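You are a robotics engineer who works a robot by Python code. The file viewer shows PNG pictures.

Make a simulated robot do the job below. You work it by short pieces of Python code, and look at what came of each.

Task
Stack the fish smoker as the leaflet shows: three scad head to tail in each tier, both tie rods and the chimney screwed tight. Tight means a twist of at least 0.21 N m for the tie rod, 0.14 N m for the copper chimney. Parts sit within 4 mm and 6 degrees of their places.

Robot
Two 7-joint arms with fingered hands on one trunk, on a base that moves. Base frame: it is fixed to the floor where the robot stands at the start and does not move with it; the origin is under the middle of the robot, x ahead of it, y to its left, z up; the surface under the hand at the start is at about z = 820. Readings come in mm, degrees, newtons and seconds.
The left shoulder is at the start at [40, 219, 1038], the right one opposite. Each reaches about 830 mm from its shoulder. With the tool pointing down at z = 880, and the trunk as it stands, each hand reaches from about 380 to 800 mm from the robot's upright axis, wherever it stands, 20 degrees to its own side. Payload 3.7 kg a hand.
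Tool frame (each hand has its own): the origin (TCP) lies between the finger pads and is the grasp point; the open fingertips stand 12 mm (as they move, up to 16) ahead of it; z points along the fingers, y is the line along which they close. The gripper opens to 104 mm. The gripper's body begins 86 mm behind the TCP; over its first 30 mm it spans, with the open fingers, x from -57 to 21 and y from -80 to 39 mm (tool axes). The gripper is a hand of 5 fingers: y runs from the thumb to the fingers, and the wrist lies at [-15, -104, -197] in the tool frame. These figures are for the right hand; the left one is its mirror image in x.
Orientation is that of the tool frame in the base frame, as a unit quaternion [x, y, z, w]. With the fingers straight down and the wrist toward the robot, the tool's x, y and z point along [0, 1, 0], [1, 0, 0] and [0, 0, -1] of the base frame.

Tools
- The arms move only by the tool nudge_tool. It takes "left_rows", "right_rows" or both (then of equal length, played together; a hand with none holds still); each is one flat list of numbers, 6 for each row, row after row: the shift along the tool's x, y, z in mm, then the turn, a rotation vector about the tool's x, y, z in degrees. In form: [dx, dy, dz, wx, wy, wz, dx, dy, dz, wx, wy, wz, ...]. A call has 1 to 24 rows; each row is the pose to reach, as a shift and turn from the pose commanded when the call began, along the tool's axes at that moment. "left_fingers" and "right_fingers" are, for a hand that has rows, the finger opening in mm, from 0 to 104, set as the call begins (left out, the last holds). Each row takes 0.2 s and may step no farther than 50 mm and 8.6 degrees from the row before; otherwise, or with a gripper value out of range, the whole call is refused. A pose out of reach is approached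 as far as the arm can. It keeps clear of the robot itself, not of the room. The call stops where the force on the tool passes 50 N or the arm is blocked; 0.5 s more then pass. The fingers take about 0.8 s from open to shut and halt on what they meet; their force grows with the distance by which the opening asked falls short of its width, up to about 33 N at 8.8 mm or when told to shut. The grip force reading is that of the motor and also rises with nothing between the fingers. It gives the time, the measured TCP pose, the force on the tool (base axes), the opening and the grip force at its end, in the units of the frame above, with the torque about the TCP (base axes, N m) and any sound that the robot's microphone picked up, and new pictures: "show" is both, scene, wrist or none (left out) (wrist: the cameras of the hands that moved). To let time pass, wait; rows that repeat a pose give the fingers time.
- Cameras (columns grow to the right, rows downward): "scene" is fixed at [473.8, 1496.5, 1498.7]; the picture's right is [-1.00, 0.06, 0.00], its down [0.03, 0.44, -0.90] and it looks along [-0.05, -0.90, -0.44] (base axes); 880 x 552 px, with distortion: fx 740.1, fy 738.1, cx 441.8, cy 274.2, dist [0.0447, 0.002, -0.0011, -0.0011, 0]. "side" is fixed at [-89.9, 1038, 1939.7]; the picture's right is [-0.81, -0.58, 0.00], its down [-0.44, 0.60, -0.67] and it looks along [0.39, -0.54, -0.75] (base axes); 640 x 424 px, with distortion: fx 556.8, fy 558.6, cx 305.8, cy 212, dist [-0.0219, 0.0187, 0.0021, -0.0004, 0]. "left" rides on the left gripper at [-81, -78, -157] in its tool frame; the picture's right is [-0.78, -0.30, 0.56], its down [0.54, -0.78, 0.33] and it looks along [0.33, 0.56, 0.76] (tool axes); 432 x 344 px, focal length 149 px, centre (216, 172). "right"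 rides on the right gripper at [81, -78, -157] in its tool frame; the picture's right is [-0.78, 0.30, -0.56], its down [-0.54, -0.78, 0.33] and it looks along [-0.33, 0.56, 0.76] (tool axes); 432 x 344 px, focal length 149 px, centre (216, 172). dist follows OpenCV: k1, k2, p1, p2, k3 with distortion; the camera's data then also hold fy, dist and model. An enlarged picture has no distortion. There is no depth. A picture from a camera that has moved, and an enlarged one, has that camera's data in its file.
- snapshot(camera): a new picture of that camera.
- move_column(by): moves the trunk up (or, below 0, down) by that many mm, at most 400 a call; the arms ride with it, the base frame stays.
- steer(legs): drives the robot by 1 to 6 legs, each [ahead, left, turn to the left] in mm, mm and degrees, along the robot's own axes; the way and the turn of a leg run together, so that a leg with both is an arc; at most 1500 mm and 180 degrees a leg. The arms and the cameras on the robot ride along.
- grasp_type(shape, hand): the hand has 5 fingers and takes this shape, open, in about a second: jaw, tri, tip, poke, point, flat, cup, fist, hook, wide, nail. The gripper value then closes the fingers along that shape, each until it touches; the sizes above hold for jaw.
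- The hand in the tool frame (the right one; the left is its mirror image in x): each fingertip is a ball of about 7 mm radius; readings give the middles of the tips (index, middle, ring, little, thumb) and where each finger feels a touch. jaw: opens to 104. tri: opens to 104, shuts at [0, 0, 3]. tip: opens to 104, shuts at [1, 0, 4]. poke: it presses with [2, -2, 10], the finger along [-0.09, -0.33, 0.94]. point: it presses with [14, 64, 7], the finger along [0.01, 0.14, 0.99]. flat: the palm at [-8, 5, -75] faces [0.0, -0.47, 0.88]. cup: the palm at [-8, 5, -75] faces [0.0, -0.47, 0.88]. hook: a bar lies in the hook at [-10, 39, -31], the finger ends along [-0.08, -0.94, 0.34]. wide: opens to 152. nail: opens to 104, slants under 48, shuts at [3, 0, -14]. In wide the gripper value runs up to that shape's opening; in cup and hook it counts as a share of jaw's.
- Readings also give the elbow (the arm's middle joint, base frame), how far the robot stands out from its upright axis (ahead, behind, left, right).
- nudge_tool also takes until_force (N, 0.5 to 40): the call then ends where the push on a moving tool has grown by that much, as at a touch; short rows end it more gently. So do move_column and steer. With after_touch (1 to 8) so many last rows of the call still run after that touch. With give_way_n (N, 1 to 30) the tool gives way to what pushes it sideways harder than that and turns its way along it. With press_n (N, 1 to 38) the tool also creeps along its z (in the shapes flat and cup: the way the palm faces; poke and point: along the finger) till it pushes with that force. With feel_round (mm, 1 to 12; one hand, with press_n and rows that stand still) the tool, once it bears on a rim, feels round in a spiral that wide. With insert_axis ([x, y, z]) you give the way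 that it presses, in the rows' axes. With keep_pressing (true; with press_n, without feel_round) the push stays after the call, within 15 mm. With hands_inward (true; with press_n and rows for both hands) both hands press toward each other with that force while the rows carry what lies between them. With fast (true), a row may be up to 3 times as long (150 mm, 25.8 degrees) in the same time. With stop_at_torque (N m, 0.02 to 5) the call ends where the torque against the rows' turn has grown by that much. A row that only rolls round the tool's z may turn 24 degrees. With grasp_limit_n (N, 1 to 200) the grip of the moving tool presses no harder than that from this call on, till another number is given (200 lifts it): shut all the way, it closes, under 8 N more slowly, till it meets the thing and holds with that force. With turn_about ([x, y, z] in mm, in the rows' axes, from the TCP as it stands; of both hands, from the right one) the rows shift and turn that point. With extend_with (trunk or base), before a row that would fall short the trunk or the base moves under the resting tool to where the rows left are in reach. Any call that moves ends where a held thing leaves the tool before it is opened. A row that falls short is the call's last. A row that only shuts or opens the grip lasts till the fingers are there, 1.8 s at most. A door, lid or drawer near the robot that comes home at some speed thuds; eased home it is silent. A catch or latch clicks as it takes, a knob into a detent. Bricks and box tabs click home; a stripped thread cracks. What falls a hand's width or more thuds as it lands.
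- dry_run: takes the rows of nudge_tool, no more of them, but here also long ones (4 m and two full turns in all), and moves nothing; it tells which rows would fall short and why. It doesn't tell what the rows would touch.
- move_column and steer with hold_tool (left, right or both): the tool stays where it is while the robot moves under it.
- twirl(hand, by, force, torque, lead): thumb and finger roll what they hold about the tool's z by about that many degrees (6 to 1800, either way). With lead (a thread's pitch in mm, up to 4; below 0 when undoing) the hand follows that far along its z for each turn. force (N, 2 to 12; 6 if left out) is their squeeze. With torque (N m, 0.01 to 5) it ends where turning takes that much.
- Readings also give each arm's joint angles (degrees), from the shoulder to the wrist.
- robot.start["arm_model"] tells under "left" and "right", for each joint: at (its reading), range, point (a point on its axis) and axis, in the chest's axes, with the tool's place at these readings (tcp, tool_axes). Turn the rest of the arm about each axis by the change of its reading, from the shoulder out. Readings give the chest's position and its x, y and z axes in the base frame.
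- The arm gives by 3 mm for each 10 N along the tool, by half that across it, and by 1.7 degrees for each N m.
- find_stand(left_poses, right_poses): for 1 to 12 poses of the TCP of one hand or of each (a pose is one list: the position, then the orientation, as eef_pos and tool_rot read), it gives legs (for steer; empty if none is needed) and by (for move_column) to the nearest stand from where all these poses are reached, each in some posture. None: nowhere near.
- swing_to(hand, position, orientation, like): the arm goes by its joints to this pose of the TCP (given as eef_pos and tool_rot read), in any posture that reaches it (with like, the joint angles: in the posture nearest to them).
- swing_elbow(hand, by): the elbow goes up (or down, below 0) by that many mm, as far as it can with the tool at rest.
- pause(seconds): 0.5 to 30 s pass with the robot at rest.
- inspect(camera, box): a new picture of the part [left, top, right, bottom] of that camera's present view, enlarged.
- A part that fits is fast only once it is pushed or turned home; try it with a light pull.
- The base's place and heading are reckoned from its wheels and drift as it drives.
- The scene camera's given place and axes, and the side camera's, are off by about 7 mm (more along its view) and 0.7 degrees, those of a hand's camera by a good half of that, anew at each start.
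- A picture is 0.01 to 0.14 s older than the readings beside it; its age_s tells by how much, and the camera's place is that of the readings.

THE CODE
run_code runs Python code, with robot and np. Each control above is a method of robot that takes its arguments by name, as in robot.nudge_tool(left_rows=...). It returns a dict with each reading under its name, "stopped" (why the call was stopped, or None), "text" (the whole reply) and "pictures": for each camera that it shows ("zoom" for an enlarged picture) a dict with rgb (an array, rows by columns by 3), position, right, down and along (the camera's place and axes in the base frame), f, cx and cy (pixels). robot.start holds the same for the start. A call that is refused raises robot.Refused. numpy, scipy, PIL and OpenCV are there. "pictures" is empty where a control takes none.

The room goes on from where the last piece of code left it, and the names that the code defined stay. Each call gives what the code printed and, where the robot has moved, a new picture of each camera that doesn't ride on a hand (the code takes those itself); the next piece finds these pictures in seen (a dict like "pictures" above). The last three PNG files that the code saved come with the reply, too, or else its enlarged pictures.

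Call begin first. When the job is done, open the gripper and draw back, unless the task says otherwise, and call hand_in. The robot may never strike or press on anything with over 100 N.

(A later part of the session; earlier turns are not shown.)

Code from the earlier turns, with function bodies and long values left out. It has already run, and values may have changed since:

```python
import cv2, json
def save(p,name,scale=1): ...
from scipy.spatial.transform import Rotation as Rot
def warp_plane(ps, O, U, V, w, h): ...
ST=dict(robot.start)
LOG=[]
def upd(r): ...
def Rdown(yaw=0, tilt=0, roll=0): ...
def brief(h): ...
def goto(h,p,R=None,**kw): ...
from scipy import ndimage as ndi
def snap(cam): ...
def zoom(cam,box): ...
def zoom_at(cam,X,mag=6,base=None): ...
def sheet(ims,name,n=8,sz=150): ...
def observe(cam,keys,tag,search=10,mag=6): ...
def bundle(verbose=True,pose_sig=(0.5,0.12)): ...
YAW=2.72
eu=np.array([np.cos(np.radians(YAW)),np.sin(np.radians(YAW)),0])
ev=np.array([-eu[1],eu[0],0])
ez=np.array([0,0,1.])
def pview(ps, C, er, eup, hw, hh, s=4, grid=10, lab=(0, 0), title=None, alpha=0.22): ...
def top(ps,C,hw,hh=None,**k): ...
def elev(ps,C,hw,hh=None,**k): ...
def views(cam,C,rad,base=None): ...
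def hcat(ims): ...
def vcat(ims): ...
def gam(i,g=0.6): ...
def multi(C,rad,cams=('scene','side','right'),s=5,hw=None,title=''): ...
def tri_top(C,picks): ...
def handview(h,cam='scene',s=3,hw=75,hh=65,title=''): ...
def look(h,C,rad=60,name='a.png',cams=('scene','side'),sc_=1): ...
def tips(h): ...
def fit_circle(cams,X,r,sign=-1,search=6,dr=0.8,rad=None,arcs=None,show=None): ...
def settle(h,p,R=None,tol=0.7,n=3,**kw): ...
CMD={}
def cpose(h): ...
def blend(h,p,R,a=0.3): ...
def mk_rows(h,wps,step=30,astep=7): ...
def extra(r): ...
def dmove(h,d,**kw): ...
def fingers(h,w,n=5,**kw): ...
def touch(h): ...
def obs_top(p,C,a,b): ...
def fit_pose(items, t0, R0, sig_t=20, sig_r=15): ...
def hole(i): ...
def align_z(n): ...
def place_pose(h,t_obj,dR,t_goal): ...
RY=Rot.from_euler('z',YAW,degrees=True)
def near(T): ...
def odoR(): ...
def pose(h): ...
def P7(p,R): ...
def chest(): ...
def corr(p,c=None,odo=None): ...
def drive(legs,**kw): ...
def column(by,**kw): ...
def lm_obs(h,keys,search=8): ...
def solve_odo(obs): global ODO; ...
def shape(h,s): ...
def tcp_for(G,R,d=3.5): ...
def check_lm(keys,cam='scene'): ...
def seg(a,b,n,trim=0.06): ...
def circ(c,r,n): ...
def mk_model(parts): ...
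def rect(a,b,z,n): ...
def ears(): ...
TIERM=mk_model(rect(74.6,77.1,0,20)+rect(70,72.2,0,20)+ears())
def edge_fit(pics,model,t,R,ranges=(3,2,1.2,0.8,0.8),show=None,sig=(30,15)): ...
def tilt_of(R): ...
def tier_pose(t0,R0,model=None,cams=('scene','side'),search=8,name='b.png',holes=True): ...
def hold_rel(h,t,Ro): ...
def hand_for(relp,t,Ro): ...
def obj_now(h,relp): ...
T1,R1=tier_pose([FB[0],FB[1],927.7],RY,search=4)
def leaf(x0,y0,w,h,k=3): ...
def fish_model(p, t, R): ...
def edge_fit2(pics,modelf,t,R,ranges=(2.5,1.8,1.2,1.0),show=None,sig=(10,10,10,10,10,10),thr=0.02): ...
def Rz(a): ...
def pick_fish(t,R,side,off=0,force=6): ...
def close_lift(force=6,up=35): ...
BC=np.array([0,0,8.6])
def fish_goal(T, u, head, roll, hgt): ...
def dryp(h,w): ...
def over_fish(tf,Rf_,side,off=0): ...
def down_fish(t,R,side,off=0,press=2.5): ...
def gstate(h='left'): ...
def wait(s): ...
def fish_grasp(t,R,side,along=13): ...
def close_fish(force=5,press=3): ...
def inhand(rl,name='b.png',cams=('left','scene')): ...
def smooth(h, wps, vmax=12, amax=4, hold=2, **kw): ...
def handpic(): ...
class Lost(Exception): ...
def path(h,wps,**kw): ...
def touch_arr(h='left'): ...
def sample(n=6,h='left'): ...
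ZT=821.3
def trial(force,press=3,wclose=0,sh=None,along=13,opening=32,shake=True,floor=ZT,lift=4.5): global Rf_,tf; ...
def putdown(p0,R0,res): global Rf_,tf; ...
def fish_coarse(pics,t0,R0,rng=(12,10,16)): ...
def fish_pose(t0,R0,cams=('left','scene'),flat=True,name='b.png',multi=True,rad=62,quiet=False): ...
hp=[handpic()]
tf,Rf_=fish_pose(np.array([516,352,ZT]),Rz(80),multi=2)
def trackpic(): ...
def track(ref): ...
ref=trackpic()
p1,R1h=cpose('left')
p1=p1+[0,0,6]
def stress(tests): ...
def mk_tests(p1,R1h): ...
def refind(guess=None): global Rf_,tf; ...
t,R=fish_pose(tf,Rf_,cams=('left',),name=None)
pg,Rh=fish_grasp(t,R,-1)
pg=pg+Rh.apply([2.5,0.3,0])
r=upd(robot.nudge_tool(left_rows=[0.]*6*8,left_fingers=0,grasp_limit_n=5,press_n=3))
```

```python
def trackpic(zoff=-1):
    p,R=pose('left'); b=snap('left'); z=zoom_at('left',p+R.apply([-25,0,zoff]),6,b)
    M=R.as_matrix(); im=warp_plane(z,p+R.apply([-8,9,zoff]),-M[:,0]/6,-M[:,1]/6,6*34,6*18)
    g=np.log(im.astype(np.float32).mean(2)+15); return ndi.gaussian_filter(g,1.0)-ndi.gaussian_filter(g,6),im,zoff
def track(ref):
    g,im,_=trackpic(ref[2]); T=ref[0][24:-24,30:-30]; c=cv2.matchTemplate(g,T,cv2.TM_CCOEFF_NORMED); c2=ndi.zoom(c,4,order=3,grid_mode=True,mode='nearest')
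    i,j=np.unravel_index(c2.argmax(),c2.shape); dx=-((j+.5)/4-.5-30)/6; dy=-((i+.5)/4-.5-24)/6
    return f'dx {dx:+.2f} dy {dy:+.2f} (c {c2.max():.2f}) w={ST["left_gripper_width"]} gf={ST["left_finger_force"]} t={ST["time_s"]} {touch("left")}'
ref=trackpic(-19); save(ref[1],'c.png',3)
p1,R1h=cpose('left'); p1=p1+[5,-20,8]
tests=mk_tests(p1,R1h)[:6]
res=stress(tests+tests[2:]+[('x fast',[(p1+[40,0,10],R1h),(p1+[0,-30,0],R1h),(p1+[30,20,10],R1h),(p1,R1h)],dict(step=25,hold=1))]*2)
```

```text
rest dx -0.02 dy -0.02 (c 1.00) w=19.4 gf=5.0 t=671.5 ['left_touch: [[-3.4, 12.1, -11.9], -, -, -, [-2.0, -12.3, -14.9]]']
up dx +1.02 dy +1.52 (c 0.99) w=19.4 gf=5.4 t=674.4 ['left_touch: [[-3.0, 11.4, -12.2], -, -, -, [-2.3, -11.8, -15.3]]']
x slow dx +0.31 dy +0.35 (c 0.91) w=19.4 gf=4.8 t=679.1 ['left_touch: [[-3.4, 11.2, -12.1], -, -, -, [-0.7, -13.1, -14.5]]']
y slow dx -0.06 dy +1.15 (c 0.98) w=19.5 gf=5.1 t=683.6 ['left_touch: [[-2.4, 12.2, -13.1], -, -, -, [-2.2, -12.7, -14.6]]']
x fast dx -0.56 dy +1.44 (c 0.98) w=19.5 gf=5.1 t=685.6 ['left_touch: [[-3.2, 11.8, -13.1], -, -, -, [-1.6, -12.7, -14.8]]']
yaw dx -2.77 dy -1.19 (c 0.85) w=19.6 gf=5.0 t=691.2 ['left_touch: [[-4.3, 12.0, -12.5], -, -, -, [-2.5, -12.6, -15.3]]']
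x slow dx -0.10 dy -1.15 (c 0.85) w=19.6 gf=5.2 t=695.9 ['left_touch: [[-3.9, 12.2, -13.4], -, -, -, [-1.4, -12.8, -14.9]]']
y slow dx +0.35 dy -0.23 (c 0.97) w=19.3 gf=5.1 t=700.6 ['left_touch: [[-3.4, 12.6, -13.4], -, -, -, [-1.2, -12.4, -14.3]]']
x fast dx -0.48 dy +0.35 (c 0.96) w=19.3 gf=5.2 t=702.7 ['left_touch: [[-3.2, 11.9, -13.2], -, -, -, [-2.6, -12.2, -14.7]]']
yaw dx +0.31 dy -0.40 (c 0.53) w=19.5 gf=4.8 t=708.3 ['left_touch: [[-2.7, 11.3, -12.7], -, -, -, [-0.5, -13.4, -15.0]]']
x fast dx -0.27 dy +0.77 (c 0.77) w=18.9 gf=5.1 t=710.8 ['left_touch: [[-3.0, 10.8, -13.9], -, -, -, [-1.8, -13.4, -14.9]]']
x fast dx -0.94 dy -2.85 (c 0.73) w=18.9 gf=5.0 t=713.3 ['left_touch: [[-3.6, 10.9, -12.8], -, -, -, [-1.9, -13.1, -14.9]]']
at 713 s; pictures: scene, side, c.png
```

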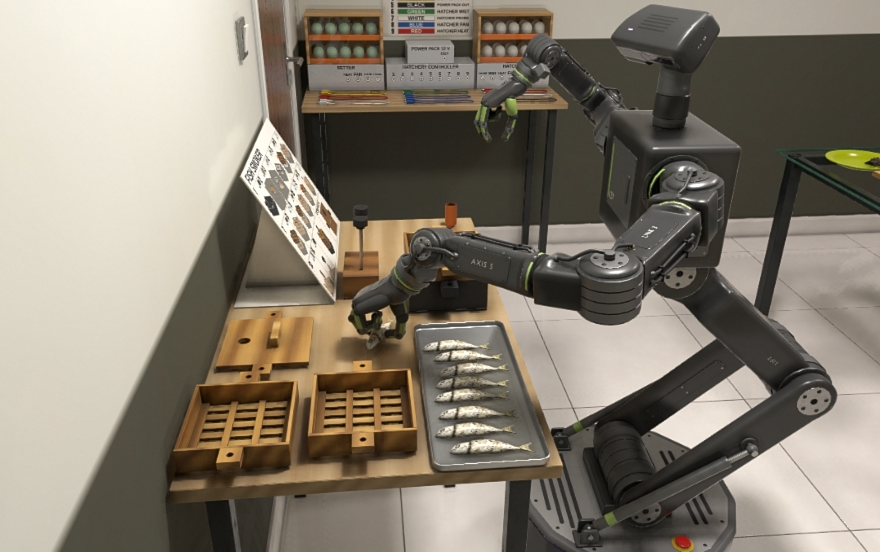

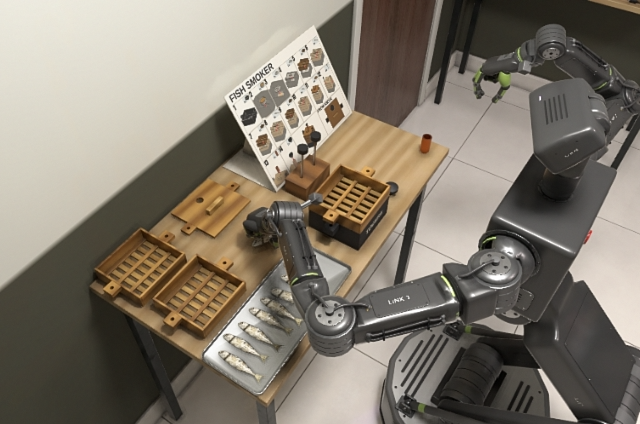

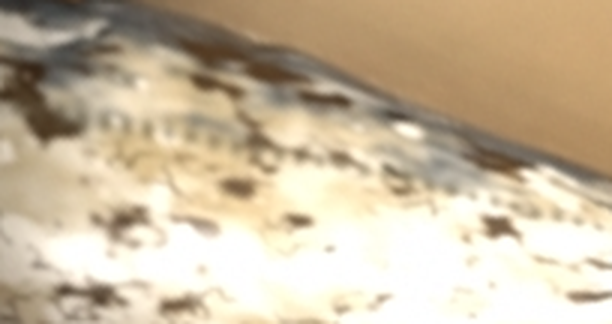

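```python
RLN=(np.array([-15.2,-0.4,-7.2]),Rot.from_matrix(np.diag([1,-1,-1.])))   # nominal, side -1
def meas_inhand(rl,cams=('left','scene'),name='b.png',multi=False):
    t,R=fish_pose(*obj_now('left',rl),flat=False,cams=cams,multi=multi,name=name)
    n=hold_rel('left',t,R); print(' in hand',n[0],(RLN[1].inv()*n[1]).as_rotvec(degrees=True)); return n
smooth('left',[([515,375,835],Rdown(YAW))],vmax=10,quiet=True)
rl=meas_inhand(RLN,multi=True)
TT=np.array([515,360,ZT+36.8])
g=fish_goal(TT,0,1,30,30)
smooth('left',[hand_for(rl,*fish_goal(TT,0,1,30,40))],vmax=8,amax=3)
r=goto('left',*hand_for(rl,*fish_goal(TT,0,1,30,18)),step=1.5,until_force=1.8); print(gstate())
dmove('left',[0,0,2],hold=1)
t,R=fish_pose(*obj_now('left',rl),flat=False,multi=False); c0=t+R.apply(BC); print('axis',c0-[0,0,ZT])
save(handview('left',s=7,hw=70,hh=55),'c.png')
fingers('left',36)
dmove('left',[0,0,30],step=6,hold=1)
tf,Rf_=fish_pose(np.array([c0[0],c0[1],ZT]),Rz(YAW+90),multi=2,name='a.png'); print('moved by',tf-c0)
```

```text
fish [513.17 359.79 841.65] yaw,pitch,roll [86.17  1.38  1.84] inl 0.64
 in hand [-15.23  -2.44  -6.65] [ 1.94  1.25 -6.62]
left p=[509.47 374.78 848.  ] yaw=10.1 z=[-0.472, 0.001, -0.882] F=[0.1, 0.1, -0.2] T=[0.0, -0.01, -0.03] w=18.6 gf=4.8 q=[88, 36, -84, 68, 78, -89, 39]
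  > stopped in row 15 (left hand): the force on the tool changed by as much as was asked; the commanded pose now lies on the row's line, as far along as the tool got
STOPPED: stopped in row 15 (left hand): the force on the tool changed by as much as was asked; the commanded pose now lies on the row's line, as far along as the tool got
left p=[507.57 375.28 827.4 ] yaw=10.1 z=[-0.472, 0.001, -0.882] F=[-0.1, 0.7, 0.0] T=[0.01, -0.02, 0.0] w=19.3 gf=4.8 q=[85, 36, -84, 68, 76, -87, 39]
t=722.8 w=19.3 gf=4.8 [-4.0, 15.6, -13.6] [-1.8, -17.7, -14.8] ['left_touch: [[-3.0, 10.9, -12.5], -, -, -, [-2.6, -13.1, -13.6]]']
left p=[507.57 375.38 830.1 ] yaw=10.1 z=[-0.472, 0.001, -0.882] F=[0.1, 0.4, -0.2] T=[0.03, -0.01, 0.03] w=19.3 gf=4.8 q=[86, 36, -84, 68, 76, -87, 39]
fish [511.64 360.28 833.64] yaw,pitch,roll [94.05 -0.77 26.94] inl 0.67
axis [515.54 360.45  20.  ]
left p=[508.27 374.38 858.6 ] yaw=10.1 z=[-0.472, 0.001, -0.882] F=[-0.6, 0.0, -1.1] T=[0.02, 0.04, 0.01] w=36.4 gf=0.1 q=[88, 36, -83, 68, 77, -90, 39]
fish [509.55 361.19 821.3 ] yaw,pitch,roll [93.32 -0.   -0.  ] inl 0.73
moved by [ -5.99   0.73 -20.  ]
at 727 s; pictures: scene, side, b.png, c.png, a.png
```

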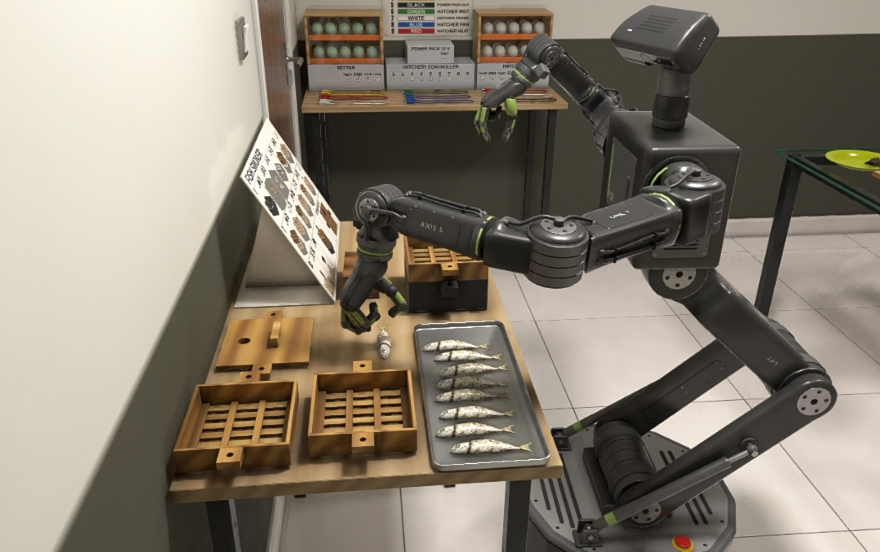

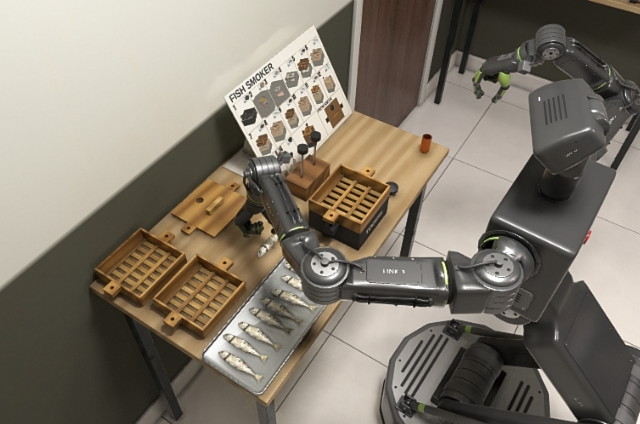

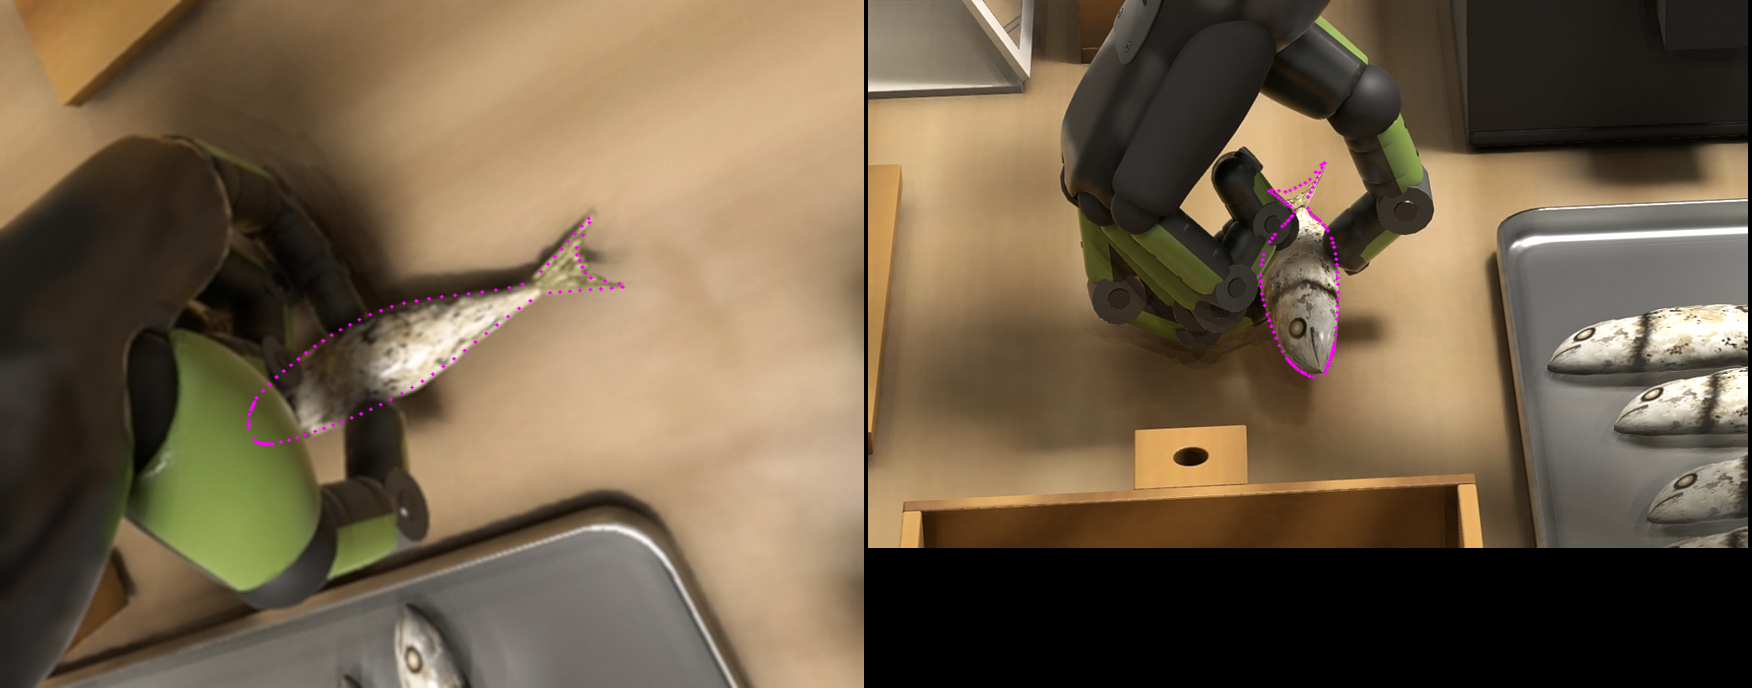

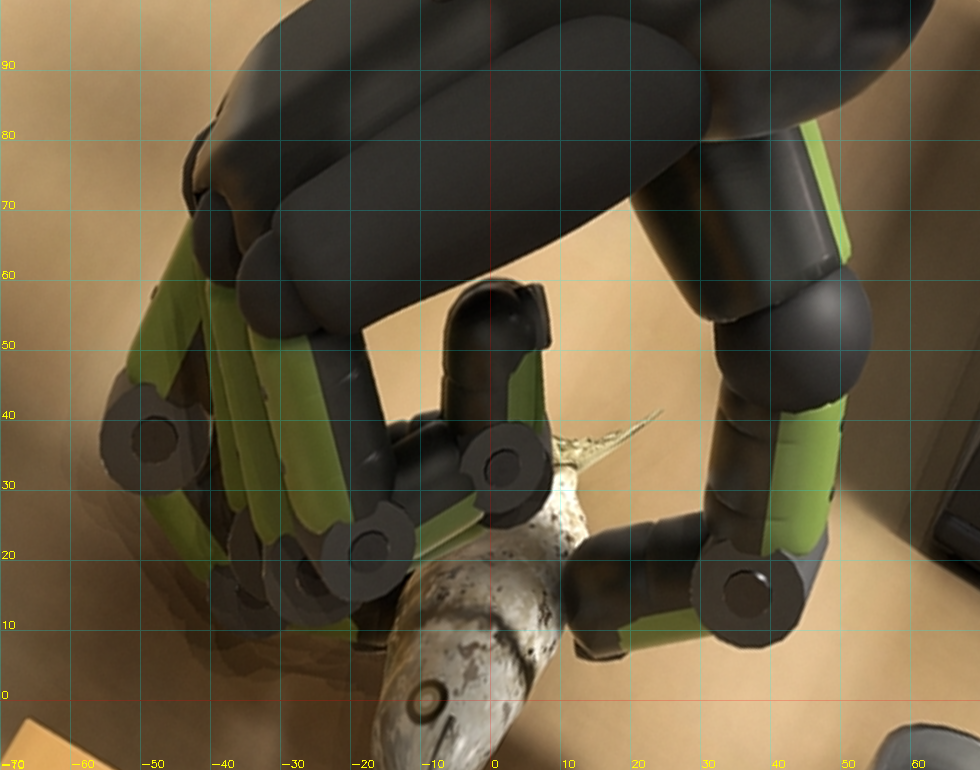

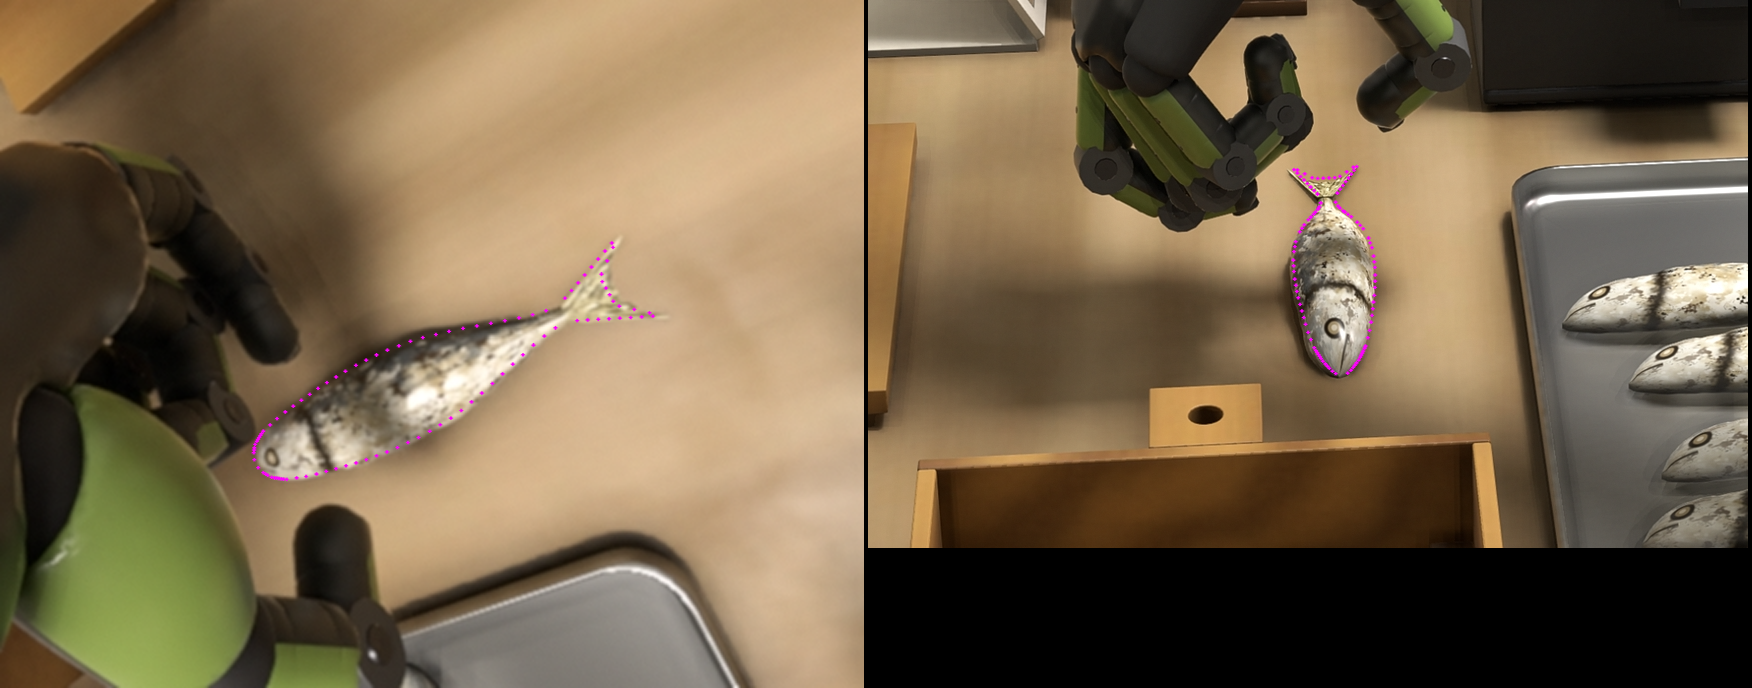

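```python
wait(2)
smooth('left',[([510,372,850],Rdown(YAW))],vmax=10,quiet=True)
t,R=fish_pose(tf,Rf_,flat=False,name='a.png'); tf,Rf_=fish_pose(tf,Rf_,name=None)
def angles(n=5):
    A=[];Fp=[]
    for i in range(n):
        wait(0.5); ta=touch_arr()
        if ta[0] is None or ta[4] is None: continue
        A.append([ta[0],ta[4]]); Fp.append([ST['left_fingertips'][0],ST['left_fingertips'][4]])
    if not A: print('no touch'); return 99
    A=np.mean(A,0);Fp=np.mean(Fp,0); d=A-Fp; a=np.degrees(np.arctan2(d[:,2],np.abs(d[:,1])))
    print('contact angles',a,'span',A[0,1]-A[1,1],'w',ST['left_gripper_width'],'gf',ST['left_finger_force']); return a.mean()
def nail_pick(tf,Rf_,side,floor,along=13):
    pg,Rh=fish_grasp(tf,Rf_,side,along); pg[2]=floor
    smooth('left',[(pg+[0,0,22],Rh)],vmax=12,amax=5,quiet=True)
    t,R=fish_pose(tf,Rf_,cams=('left',),name='c.png'); pg,Rh=fish_grasp(t,R,side,along); pg[2]=floor; CMD.pop('left',None)
    if np.linalg.norm(t-tf)>5: raise Lost('fish not where expected')
    pg=pg+Rh.apply([2.2,0.6,0])
    goto('left',pg+[0,0,6],Rh,step=4,quiet=True,until_force=3); goto('left',pg+[0,0,-10],Rh,step=1.5,until_force=2.5); print(gstate())
    r=upd(robot.nudge_tool(left_rows=[0.]*6*8,left_fingers=0,grasp_limit_n=5,press_n=3)); LOG.append(r['text']); extra(r); CMD.pop('left',None)
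    print(brief('left'),gstate()); p0,R0=cpose('left')
    dmove('left',[0,0,6],step=1.5,hold=1,quiet=True); a=angles()
    rl=(np.array([-side*-1*along-2.2,-0.6,-6.9]),R0.inv()*R)
    return a,rl
a,rl=nail_pick(tf,Rf_,-1,ZT); print(rl[0])
rl=meas_inhand(rl)
```

```text
fish [509.28 359.43 819.86] yaw,pitch,roll [93.22 -0.68 -0.26] inl 0.75
fish [508.71 359.38 821.3 ] yaw,pitch,roll [92.58 -0.    0.  ] inl 0.70
fish [509.45 360.34 821.3 ] yaw,pitch,roll [92.74 -0.    0.  ] inl 0.88
  > stopped in row 11 (left hand): the force on the tool changed by as much as was asked; the commanded pose now lies on the row's line, as far along as the tool got
STOPPED: stopped in row 11 (left hand): the force on the tool changed by as much as was asked; the commanded pose now lies on the row's line, as far along as the tool got
left p=[509.87 375.28 813.3 ] yaw=2.4 z=[0.003, -0.003, -1.0] F=[-0.4, -0.8, 2.4] T=[-0.01, -0.07, -0.03] w=35.8 gf=0.0 q=[79, 53, -85, 98, 54, -64, 55]
t=737.5 w=35.8 gf=0.0 [-1.8, 25.1, -13.6] [-1.9, -25.4, -14.4] ['left_touch: [[-4.6, 20.7, -6.0], -, -, -, -]']
left p=[509.87 375.18 812.9 ] yaw=2.4 z=[0.007, -0.001, -1.0] F=[-0.9, 0.9, 3.6] T=[-0.03, -0.04, 0.01] w=19.2 gf=4.8 q=[79, 53, -85, 98, 53, -64, 55] t=740.5 w=19.2 gf=4.8 [-2.5, 15.3, -14.4] [-1.7, -17.5, -15.1] ['left_touch: [[-4.6, 11.3, -12.0], -, -, -, [-2.3, -13.7, -14.8]]']
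contact angles [22.83 -0.67] span 24.86 w 19.4 gf 4.9
[-15.2  -0.6  -6.9]
fish [509.77 358.37 825.37] yaw,pitch,roll [92.74  0.51  1.66] inl 0.69
 in hand [-16.71  -0.79  -6.77] [1.98 0.4  0.34]
at 744 s; pictures: scene, side, a.png, c.png, b.png
```

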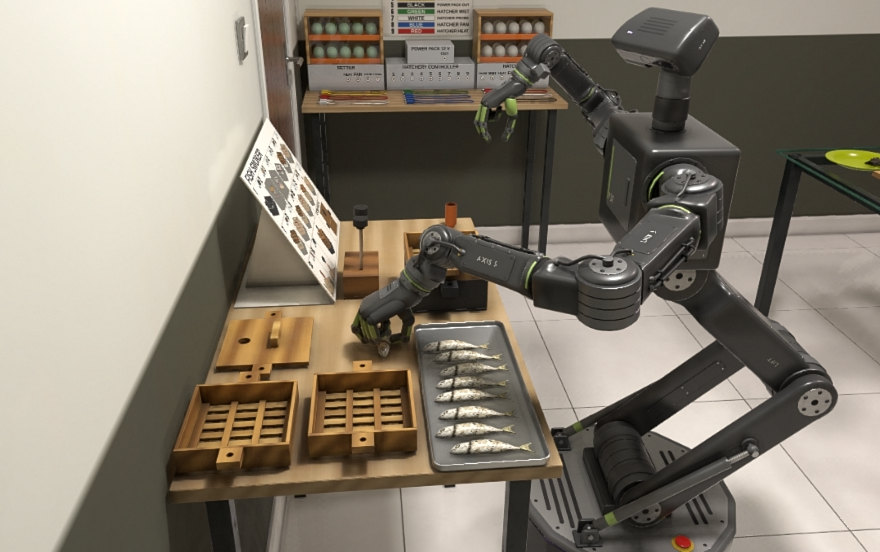

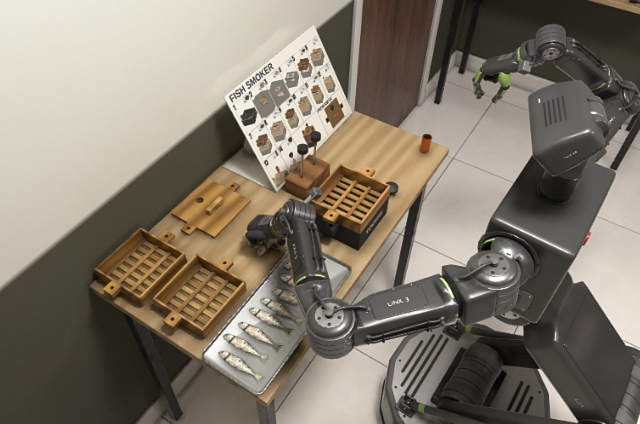

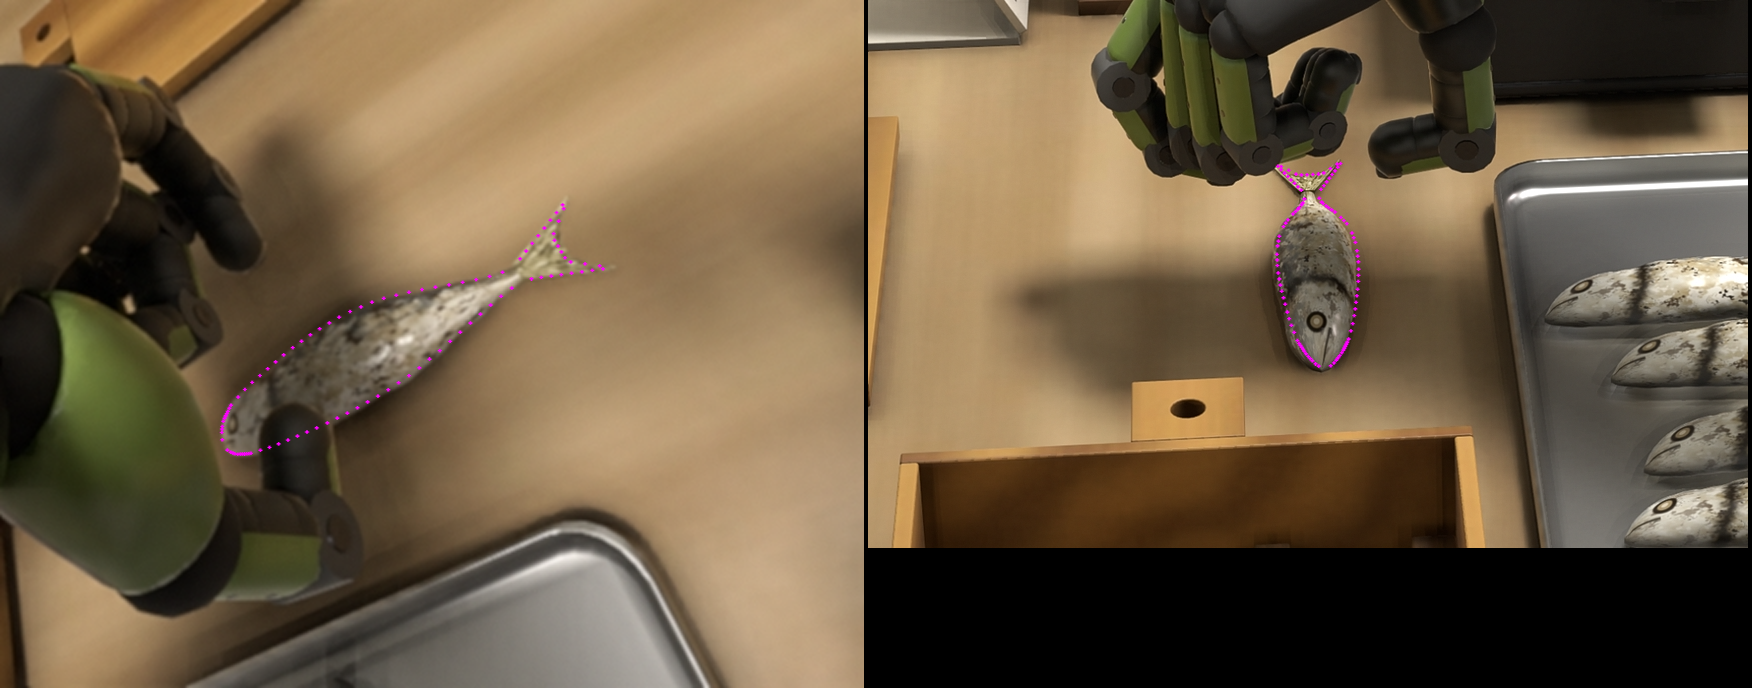

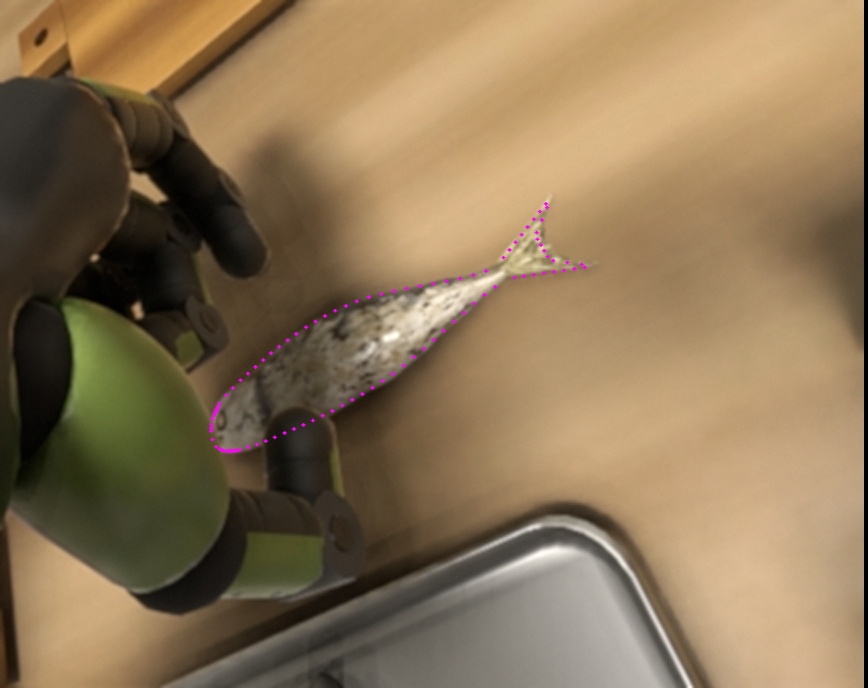

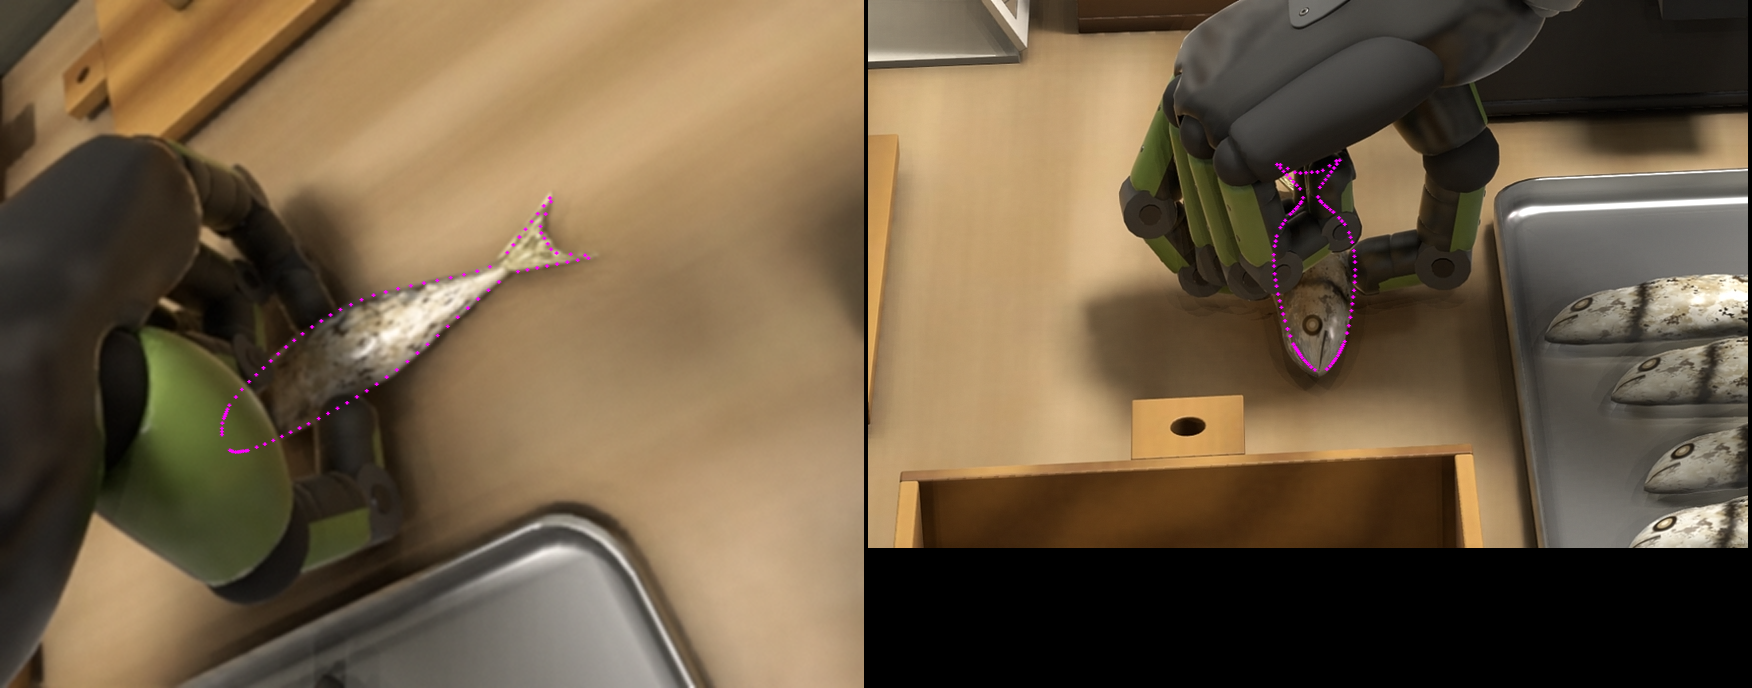

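```python
def shake_test():
    p1,R1h=cpose('left'); w0=ST['left_gripper_width']
    path('left',[(p1+R1h.apply([-10,4,-1]),R1h),(p1+R1h.apply([10,-3,-1]),Rz(4)*R1h),(p1+R1h.apply([-8,-3,-3]),Rz(-4)*R1h),(p1,R1h)],step=12,astep=5,hold=1,quiet=True)
    a=angles(4)
    if a>19 or ST['left_gripper_width']<w0-2.5: raise Lost('weak grip')
shake_test()
pc,Rcur=cpose('left')
w=[(pc+[-10,10,60],Rcur),([470,380,965],Rcur),hand_for(rl,*fish_goal(T1,-10,1,15,90)),hand_for(rl,*fish_goal(T1,-33,1,30,52))]
print(dryp('left',w+[hand_for(rl,*fish_goal(T1,-36,1,30,26))]))
smooth('left',w,vmax=16,amax=4); print(gstate())
rl=meas_inhand(rl,cams=('left','scene','side'))
t,R=obj_now('left',rl); c=t+R.apply(BC)-T1; print('u,v,h',c@eu,c@ev,c[2]+36.8)
```

```text
contact angles [12.24  8.95] span 24.275 w 18.8 gf 4.3
every row is in reach
left p=[352.05 199.19 930.4 ] yaw=2.3 z=[-0.468, -0.013, -0.884] F=[-1.2, 0.1, 0.2] T=[-0.01, 0.0, 0.01] w=19.5 gf=4.3 q=[95, 31, -78, 105, 89, -101, 76]
t=754.8 w=19.5 gf=4.3 [-3.4, 15.7, -13.3] [-2.3, -18.1, -14.5] ['left_touch: [[-3.3, 12.6, -12.9], -, -, -, [-2.0, -12.1, -15.4]]']
fish [354.62 183.35 935.42] yaw,pitch,roll [90.26  0.11 29.91] inl 0.78
 in hand [-15.79  -1.17  -6.19] [ 1.93 -0.65 -1.85]
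u,v,h -33.64863377478682 0.8083389395389715 52.07291882422162
at 755 s; pictures: scene, side
```

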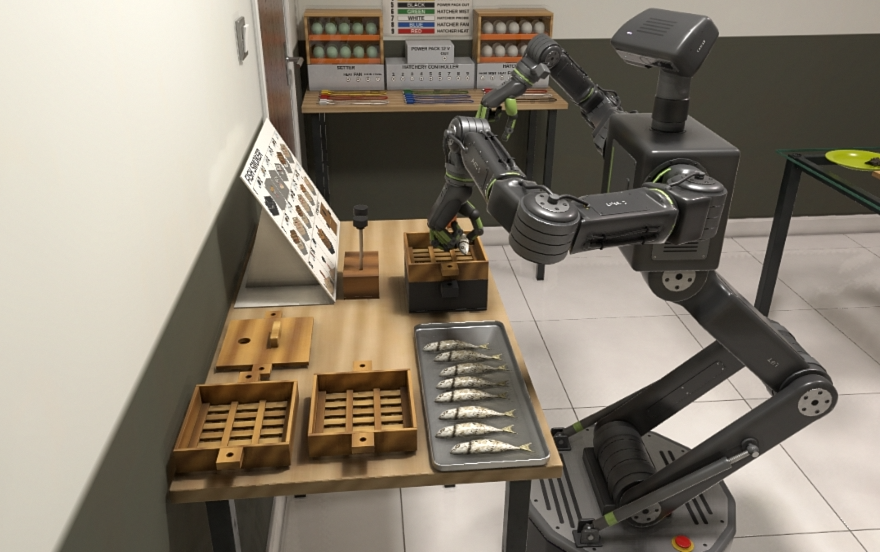

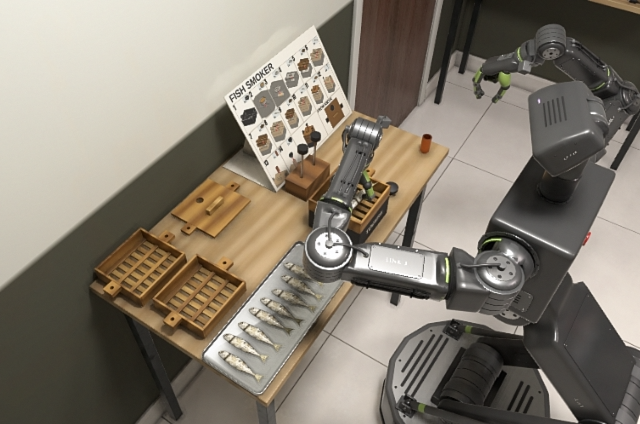

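```python
_save=save
def save(p,name,scale=1):
    a=p['rgb'] if isinstance(p,dict) else p
    scale=min(scale,1500/np.asarray(a).shape[1]); _save(a,name,scale)
def uvh(t,R,T):
    c=t+R.apply(BC)-T; e=R.as_euler('ZYX',degrees=True)
    return 'u %.1f v %.1f h %.1f yaw %.1f pitch %.1f roll %.1f'%(c@eu,c@ev,c[2]+36.8,(e[0]-YAW+90+90)%180-90,e[1],e[2])
goto('left',*hand_for(rl,*fish_goal(T1,-35.5,1,30,32)),step=3,until_force=2,quiet=True)
r=goto('left',*hand_for(rl,*fish_goal(T1,-35.5,1,30,23)),step=1,until_force=1.5); print(gstate())
if r['stopped']: dmove('left',[0,0,1],hold=1,quiet=True)
rl=meas_inhand(rl,cams=('left','scene')); print(uvh(*obj_now('left',rl),T1))
```

```text
left p=[350.15 198.49 899.1 ] yaw=4.8 z=[-0.469, -0.034, -0.882] F=[-0.8, 0.0, 0.4] T=[0.0, 0.02, -0.02] w=19.5 gf=4.7 q=[92, 32, -80, 107, 86, -99, 79]
t=758.6 w=19.5 gf=4.7 [-3.4, 15.7, -13.3] [-2.3, -18.1, -14.5] ['left_touch: [[-2.9, 11.5, -13.6], -, -, -, [-2.2, -13.1, -15.0]]']
fish [352.28 180.42 904.29] yaw,pitch,roll [92.93  2.37 30.51] inl 0.61
 in hand [-17.78  -1.12  -4.33] [ 2.47  1.49 -2.81]
u -36.0 v -1.5 h 20.9 yaw 0.2 pitch 2.4 roll 30.5
at 759 s; pictures: scene, side, b.png
```

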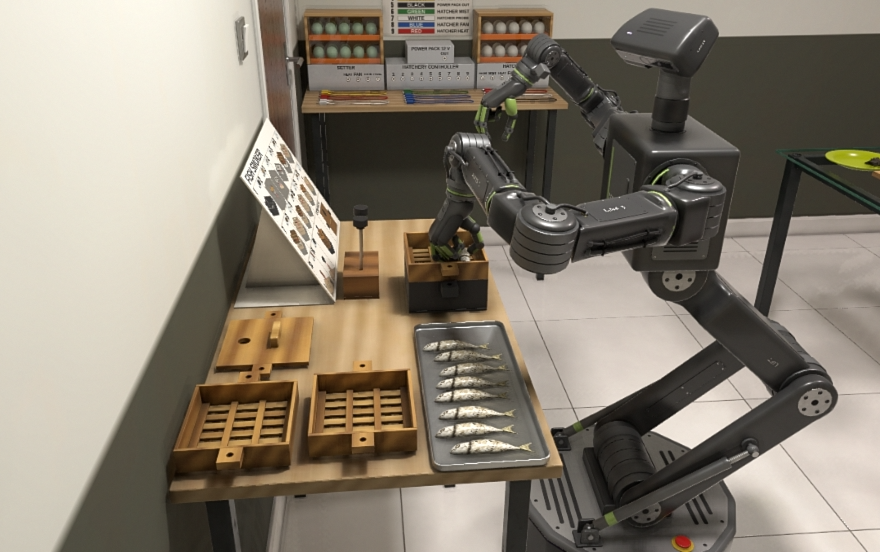

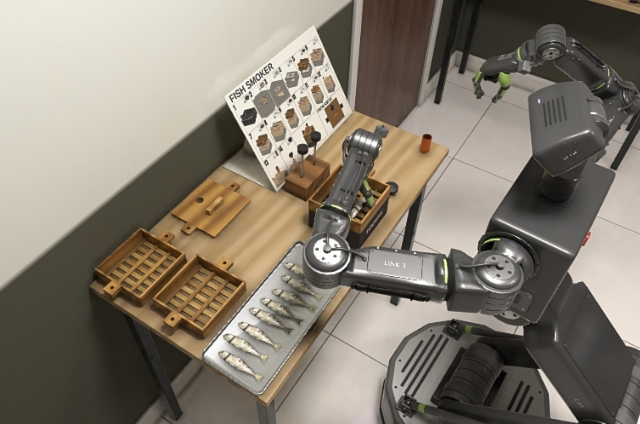

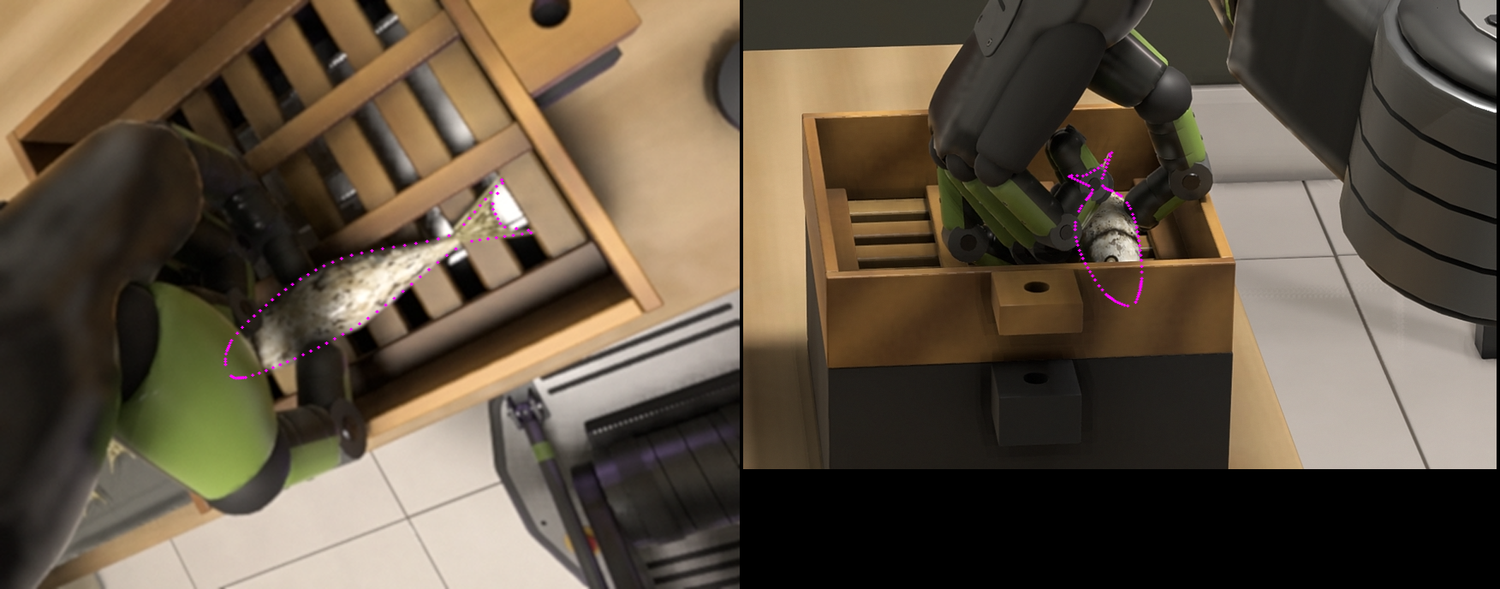

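```python
dmove('left',[0,0.5,1],hold=1,quiet=True)
fingers('left',32); print(brief('left'),touch('left'))
p0,R0=cpose('left')
smooth('left',[(p0+[3,0,50],R0)],vmax=8,quiet=True)
def view_pose(T): return np.array([T[0]+70,T[1]+95,T[2]+65]),Rdown(YAW)
def tier_in_hand_cam(T):
    pic=views('left',T-10*ez,88)[1]
    t,R,inl=edge_fit([pic],TIERM,T,RY,ranges=(3,2,1.2,0.8,0.8),sig=(3,0.3))
    return pic,t,R,inl
def check_fish(T,items,name='b.png'):
    # items: (u,head); measured in the left camera against the tier's own rim in the same picture
    pic,t,R,inl=tier_in_hand_cam(T)
    q=dict(pic); dR=RY*R.inv()     # move the camera so that the tier sits at its true pose
    q['position']=T+dR.apply(pic['position']-t)
    for k in('right','down','along'): q[k]=dR.apply(pic[k])
    print('cam fix',t-T,'inl %.2f'%inl); out=[]; marks=[]
    for u,head in items:
        t0,R0=fish_goal(T,u,head,0,8.6); best=None
        for s_,t1,R1 in fish_coarse([q],t0,R0,(12,8,8))[:3]:
            t2,R2,i2=edge_fit2([q],fish_model,t1,R1,sig=(10,10,.01,.01,.01,10),ranges=(1.6,1.2,1.0))
            if best is None or i2>best[2]: best=(t2,R2,i2)
        print('target u',u,':',uvh(best[0],best[1],T),'inl %.2f'%best[2]); out.append(best)
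        P,_=fish_model(q,best[0],best[1]); marks.append(best[0]+best[1].apply(P))
    C=T+(4-36.8)*ez; s=7; im=top(q,C,80,74,s=s)
    for X in marks:
        for x in X:
            o,d=q['position'],x-q['position']; y=o+d*(C[2]-o[2])/d[2]-C
            cv2.circle(im,(int((80-y@ev)*s),int((74-y@eu)*s)),1,(255,0,255),-1)
    save(im,name); return out
smooth('left',[view_pose(T1)],vmax=16,quiet=True)
res=check_fish(T1,[(-42,1)])
```

```text
left p=[348.35 198.79 901.  ] yaw=4.8 z=[-0.469, -0.034, -0.882] F=[-0.1, -0.4, 0.7] T=[0.01, 0.0, -0.01] w=31.9 gf=0.0 q=[92, 32, -80, 107, 86, -99, 79] ['left_touch: [[-4.5, 23.8, -7.2], -, -, -, -]']
cam fix [-1.35  0.61 -0.42] inl 0.47
target u -42 : u -43.3 v -0.3 h 8.6 yaw 0.6 pitch 0.0 roll -0.0 inl 0.81
at 767 s; pictures: scene, side, b.png
```

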